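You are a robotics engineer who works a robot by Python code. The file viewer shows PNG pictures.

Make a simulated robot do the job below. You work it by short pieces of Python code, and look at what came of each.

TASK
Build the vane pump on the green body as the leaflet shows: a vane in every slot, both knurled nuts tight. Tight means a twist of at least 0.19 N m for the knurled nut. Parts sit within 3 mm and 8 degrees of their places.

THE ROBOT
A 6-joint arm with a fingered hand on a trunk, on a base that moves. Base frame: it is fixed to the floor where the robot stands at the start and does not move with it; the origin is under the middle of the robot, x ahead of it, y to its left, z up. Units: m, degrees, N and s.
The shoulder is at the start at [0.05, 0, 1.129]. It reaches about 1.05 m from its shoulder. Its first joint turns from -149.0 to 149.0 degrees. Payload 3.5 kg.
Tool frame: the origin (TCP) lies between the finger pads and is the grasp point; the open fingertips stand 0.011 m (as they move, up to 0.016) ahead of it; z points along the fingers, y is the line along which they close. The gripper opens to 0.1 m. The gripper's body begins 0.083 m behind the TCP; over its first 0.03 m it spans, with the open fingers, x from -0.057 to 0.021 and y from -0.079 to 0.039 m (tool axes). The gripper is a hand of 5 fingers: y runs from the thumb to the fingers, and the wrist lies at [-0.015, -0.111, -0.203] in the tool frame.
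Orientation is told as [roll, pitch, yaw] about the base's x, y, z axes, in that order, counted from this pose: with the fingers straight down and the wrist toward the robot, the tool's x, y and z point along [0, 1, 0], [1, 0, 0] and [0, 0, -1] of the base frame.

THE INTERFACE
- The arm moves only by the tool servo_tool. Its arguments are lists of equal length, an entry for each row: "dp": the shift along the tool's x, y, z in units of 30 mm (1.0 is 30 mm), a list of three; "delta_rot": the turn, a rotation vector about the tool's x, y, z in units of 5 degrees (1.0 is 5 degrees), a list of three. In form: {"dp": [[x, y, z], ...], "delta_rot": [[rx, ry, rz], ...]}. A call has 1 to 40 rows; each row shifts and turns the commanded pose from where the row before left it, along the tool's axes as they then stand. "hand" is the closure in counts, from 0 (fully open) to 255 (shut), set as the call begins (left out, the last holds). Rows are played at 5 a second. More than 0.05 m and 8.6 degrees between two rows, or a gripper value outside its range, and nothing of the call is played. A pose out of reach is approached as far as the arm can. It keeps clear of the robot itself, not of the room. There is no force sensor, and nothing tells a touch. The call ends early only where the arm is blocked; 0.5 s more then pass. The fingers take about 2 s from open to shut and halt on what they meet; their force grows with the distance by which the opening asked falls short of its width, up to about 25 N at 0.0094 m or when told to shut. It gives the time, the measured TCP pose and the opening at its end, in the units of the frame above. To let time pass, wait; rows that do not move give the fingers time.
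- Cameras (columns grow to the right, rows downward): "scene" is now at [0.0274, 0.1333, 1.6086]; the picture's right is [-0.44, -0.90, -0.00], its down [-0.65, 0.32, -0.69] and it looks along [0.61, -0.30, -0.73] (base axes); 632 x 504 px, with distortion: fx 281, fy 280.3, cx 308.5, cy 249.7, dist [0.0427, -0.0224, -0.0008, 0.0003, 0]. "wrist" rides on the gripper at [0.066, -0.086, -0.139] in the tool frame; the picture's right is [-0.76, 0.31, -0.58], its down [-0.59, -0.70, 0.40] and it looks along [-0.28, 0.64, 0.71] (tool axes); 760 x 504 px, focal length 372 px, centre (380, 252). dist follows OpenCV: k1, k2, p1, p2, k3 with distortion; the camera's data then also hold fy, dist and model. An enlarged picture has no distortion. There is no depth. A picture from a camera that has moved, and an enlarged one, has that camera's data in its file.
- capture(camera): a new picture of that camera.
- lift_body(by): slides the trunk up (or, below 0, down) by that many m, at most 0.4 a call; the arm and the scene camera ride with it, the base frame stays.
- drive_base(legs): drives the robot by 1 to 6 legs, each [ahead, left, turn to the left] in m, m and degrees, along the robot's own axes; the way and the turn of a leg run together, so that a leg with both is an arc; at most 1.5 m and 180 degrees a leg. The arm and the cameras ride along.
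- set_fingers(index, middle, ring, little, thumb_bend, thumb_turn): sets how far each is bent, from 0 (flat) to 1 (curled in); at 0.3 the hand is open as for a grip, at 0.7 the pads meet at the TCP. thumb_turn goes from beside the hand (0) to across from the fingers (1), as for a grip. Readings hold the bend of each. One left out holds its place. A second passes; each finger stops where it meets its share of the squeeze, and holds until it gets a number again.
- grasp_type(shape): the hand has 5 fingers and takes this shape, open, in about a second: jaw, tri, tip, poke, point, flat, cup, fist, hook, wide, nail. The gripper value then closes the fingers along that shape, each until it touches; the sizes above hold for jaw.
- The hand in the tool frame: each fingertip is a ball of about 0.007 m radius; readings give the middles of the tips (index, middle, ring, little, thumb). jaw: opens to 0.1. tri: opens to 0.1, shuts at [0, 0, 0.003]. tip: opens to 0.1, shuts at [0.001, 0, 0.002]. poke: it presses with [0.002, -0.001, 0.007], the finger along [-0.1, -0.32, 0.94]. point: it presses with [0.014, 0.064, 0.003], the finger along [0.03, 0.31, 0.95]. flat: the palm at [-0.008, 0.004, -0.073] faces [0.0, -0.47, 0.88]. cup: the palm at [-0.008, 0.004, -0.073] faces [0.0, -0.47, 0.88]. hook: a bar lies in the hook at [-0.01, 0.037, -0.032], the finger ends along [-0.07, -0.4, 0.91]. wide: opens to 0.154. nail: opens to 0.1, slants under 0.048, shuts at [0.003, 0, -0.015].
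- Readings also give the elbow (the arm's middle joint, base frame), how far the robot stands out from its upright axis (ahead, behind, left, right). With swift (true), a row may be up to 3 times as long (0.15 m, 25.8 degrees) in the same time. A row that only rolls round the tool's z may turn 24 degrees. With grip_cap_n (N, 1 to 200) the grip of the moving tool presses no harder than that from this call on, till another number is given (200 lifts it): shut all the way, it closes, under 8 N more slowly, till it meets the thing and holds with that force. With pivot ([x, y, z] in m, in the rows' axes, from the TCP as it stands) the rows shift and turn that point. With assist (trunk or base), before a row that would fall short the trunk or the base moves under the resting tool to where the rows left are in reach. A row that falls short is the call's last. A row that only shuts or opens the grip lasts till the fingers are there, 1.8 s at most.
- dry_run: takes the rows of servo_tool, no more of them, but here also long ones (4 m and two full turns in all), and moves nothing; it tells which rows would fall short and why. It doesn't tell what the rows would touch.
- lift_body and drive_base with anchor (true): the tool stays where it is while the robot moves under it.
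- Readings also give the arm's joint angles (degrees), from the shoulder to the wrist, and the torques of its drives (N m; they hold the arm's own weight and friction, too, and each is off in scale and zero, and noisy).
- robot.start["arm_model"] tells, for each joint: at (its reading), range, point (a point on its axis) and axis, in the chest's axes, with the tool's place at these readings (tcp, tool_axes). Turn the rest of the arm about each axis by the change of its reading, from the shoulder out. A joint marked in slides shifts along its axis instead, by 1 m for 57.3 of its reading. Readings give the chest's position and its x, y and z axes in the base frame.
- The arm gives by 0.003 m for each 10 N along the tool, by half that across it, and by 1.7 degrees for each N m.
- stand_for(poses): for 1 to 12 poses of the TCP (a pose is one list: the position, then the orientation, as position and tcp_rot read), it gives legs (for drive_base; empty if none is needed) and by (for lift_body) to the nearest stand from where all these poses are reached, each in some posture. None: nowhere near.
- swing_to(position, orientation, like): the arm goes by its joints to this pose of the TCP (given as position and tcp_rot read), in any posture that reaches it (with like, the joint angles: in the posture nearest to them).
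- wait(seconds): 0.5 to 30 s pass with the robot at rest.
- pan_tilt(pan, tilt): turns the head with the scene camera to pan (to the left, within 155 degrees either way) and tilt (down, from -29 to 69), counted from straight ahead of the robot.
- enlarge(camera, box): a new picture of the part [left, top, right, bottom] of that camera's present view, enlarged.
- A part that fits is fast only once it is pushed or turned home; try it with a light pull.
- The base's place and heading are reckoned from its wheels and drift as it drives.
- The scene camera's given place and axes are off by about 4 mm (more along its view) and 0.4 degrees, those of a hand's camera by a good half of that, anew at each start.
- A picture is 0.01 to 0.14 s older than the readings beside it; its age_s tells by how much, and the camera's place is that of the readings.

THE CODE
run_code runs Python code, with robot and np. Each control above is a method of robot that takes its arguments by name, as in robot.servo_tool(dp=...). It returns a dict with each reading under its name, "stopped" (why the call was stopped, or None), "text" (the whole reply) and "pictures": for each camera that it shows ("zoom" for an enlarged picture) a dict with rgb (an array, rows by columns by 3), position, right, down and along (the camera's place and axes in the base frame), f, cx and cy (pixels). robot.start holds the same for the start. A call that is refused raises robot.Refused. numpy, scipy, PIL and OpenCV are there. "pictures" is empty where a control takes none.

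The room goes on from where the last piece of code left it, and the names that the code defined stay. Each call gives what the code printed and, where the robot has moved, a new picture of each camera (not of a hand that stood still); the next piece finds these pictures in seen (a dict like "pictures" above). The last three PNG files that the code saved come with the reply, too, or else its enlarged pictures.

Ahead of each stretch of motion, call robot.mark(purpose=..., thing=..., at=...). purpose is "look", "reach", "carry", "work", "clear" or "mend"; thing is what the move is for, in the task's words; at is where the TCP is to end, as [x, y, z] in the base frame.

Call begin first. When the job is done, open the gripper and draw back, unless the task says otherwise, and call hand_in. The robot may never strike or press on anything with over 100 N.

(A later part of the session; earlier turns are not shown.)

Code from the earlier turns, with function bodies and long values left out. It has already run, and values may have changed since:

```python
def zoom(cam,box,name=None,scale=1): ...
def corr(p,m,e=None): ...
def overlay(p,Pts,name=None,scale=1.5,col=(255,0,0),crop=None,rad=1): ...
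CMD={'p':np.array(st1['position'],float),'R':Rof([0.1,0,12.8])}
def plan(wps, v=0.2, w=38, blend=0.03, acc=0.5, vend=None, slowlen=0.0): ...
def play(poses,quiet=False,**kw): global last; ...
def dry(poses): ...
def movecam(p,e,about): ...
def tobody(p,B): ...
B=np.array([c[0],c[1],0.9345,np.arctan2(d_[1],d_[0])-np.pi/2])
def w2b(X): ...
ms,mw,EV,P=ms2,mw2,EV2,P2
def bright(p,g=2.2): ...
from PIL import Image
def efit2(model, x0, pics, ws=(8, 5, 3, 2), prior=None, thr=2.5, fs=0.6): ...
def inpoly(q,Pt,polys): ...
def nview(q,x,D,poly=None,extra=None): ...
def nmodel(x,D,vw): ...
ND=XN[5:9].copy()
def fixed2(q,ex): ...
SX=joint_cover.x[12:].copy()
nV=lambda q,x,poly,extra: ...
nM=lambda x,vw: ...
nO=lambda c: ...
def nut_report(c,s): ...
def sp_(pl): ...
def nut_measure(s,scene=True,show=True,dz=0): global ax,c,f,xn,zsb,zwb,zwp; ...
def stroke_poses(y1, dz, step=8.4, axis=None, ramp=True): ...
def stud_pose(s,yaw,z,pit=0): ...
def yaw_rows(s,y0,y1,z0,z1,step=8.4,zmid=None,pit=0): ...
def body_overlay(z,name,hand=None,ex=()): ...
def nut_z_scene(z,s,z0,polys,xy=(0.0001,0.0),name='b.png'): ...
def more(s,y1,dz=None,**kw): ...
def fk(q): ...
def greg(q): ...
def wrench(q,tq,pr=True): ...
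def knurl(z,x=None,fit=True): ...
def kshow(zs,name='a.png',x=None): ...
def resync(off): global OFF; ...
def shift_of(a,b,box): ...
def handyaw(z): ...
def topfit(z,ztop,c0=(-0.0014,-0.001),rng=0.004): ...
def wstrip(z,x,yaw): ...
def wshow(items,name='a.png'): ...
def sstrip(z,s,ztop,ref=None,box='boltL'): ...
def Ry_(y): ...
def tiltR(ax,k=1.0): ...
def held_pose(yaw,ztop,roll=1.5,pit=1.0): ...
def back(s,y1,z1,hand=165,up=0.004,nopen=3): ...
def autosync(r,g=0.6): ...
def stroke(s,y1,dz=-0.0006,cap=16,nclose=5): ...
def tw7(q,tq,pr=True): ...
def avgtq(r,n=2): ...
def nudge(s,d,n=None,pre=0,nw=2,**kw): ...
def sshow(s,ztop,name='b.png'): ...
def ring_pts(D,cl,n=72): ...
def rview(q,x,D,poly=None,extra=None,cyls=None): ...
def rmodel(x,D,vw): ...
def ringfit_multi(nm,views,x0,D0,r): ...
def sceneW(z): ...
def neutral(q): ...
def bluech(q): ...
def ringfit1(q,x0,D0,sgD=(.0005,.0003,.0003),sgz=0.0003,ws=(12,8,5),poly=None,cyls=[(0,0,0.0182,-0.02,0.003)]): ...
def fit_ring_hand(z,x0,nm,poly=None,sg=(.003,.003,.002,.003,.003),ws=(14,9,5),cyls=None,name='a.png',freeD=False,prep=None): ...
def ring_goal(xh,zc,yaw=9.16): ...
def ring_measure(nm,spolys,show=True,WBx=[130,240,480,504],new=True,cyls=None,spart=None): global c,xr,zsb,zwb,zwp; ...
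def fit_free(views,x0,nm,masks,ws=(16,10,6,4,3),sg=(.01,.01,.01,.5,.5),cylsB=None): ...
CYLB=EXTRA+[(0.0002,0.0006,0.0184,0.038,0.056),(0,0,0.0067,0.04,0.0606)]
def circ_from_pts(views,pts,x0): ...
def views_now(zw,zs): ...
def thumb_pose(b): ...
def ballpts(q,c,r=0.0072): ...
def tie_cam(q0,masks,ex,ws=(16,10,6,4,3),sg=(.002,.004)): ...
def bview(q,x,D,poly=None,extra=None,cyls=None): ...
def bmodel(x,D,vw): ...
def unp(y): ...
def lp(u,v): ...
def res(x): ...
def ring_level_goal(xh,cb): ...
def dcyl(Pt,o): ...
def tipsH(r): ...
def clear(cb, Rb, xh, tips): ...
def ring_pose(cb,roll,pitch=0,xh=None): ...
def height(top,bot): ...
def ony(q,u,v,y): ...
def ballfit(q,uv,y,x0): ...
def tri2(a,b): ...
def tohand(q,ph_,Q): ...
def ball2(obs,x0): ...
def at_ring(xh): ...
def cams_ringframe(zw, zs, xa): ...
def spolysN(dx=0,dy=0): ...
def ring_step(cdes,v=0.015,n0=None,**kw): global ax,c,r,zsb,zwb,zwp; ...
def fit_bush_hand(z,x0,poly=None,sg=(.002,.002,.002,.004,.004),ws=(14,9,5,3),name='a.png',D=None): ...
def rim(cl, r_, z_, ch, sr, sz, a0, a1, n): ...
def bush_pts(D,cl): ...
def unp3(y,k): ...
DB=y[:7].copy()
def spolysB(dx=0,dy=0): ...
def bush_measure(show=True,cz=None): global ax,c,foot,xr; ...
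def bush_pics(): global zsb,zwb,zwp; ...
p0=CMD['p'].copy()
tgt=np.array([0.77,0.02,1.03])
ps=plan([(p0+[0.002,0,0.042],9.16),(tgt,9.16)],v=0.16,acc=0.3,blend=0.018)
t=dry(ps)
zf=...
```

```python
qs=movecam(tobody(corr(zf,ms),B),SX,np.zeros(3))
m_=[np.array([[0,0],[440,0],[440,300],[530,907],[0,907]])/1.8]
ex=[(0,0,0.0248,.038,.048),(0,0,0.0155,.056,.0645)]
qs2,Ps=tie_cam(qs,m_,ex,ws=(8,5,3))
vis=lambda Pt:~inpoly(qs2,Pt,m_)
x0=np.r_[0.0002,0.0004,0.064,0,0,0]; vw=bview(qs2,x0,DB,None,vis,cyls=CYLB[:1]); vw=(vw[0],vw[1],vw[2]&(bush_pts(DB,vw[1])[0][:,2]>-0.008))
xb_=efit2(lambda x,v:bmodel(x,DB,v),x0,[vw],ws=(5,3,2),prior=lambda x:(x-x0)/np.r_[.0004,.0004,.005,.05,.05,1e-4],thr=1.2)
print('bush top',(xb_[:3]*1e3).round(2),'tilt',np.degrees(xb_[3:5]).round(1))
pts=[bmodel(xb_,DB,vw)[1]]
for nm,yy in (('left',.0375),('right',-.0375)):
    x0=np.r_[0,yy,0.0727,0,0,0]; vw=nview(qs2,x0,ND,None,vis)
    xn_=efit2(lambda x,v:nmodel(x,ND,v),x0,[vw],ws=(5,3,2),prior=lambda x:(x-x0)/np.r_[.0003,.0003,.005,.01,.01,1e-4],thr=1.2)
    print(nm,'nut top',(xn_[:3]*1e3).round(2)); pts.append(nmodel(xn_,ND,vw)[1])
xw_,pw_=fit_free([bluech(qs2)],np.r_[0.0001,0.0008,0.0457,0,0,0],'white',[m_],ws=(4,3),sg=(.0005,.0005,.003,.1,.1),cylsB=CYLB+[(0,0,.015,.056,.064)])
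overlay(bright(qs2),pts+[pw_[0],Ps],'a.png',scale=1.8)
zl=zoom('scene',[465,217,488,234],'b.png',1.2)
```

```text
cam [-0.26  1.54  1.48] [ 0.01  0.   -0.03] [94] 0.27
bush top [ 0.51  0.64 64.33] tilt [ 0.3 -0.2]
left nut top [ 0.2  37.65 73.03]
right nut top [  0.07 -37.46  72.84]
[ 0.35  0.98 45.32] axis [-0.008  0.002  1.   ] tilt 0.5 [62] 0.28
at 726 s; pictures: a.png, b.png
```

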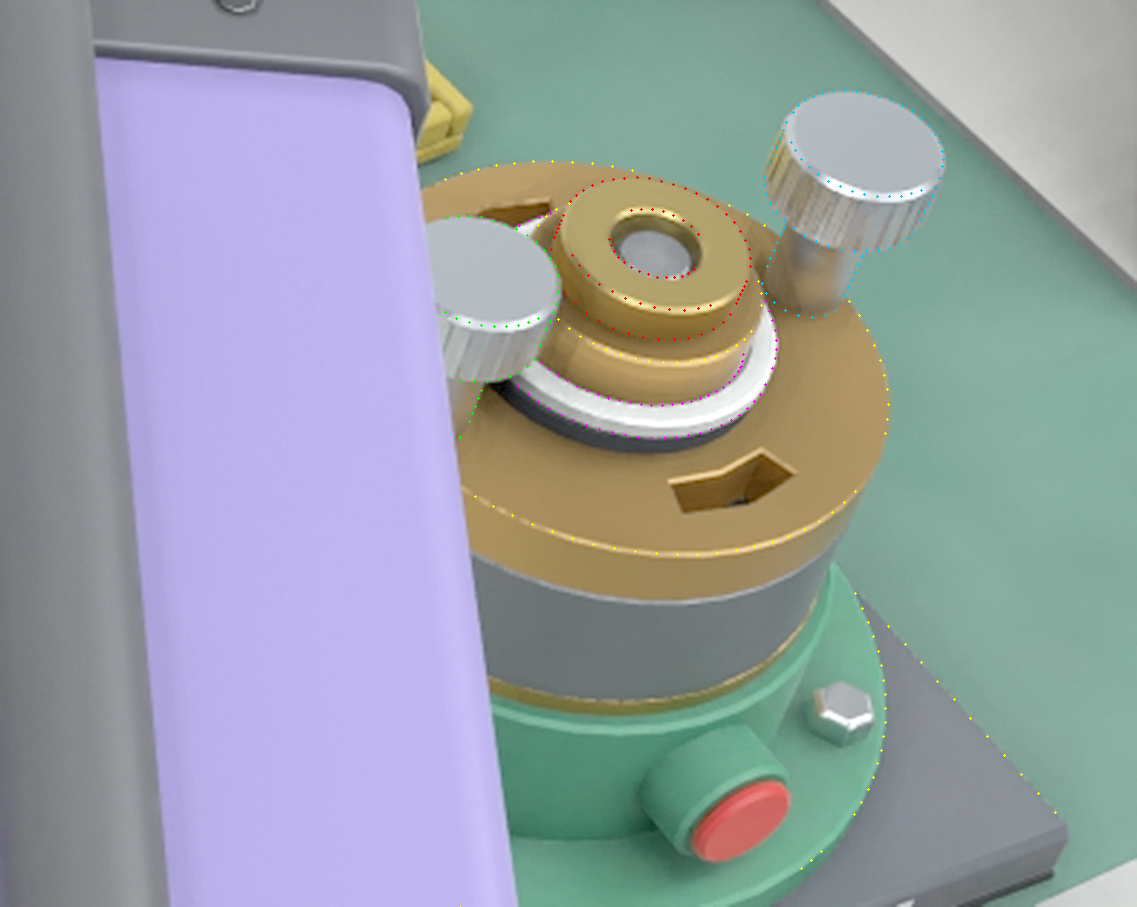

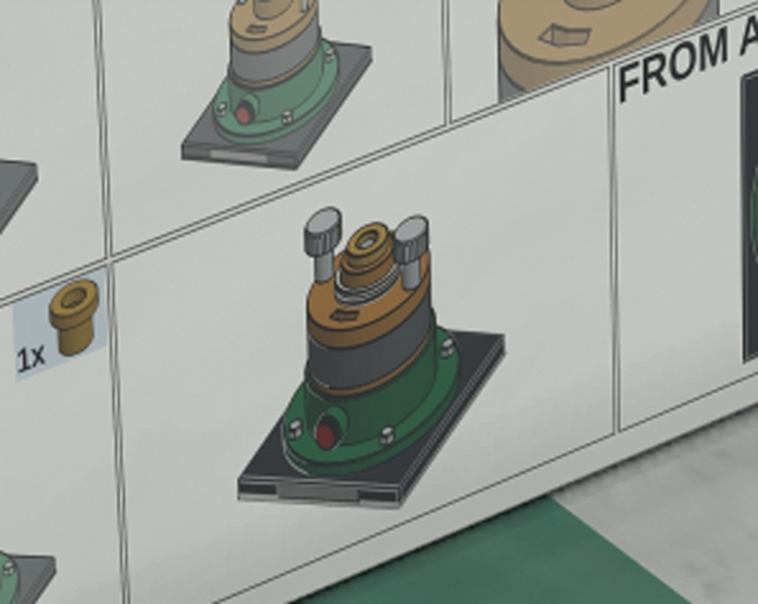

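Request:
hand_in()

```text
Handed in.
```

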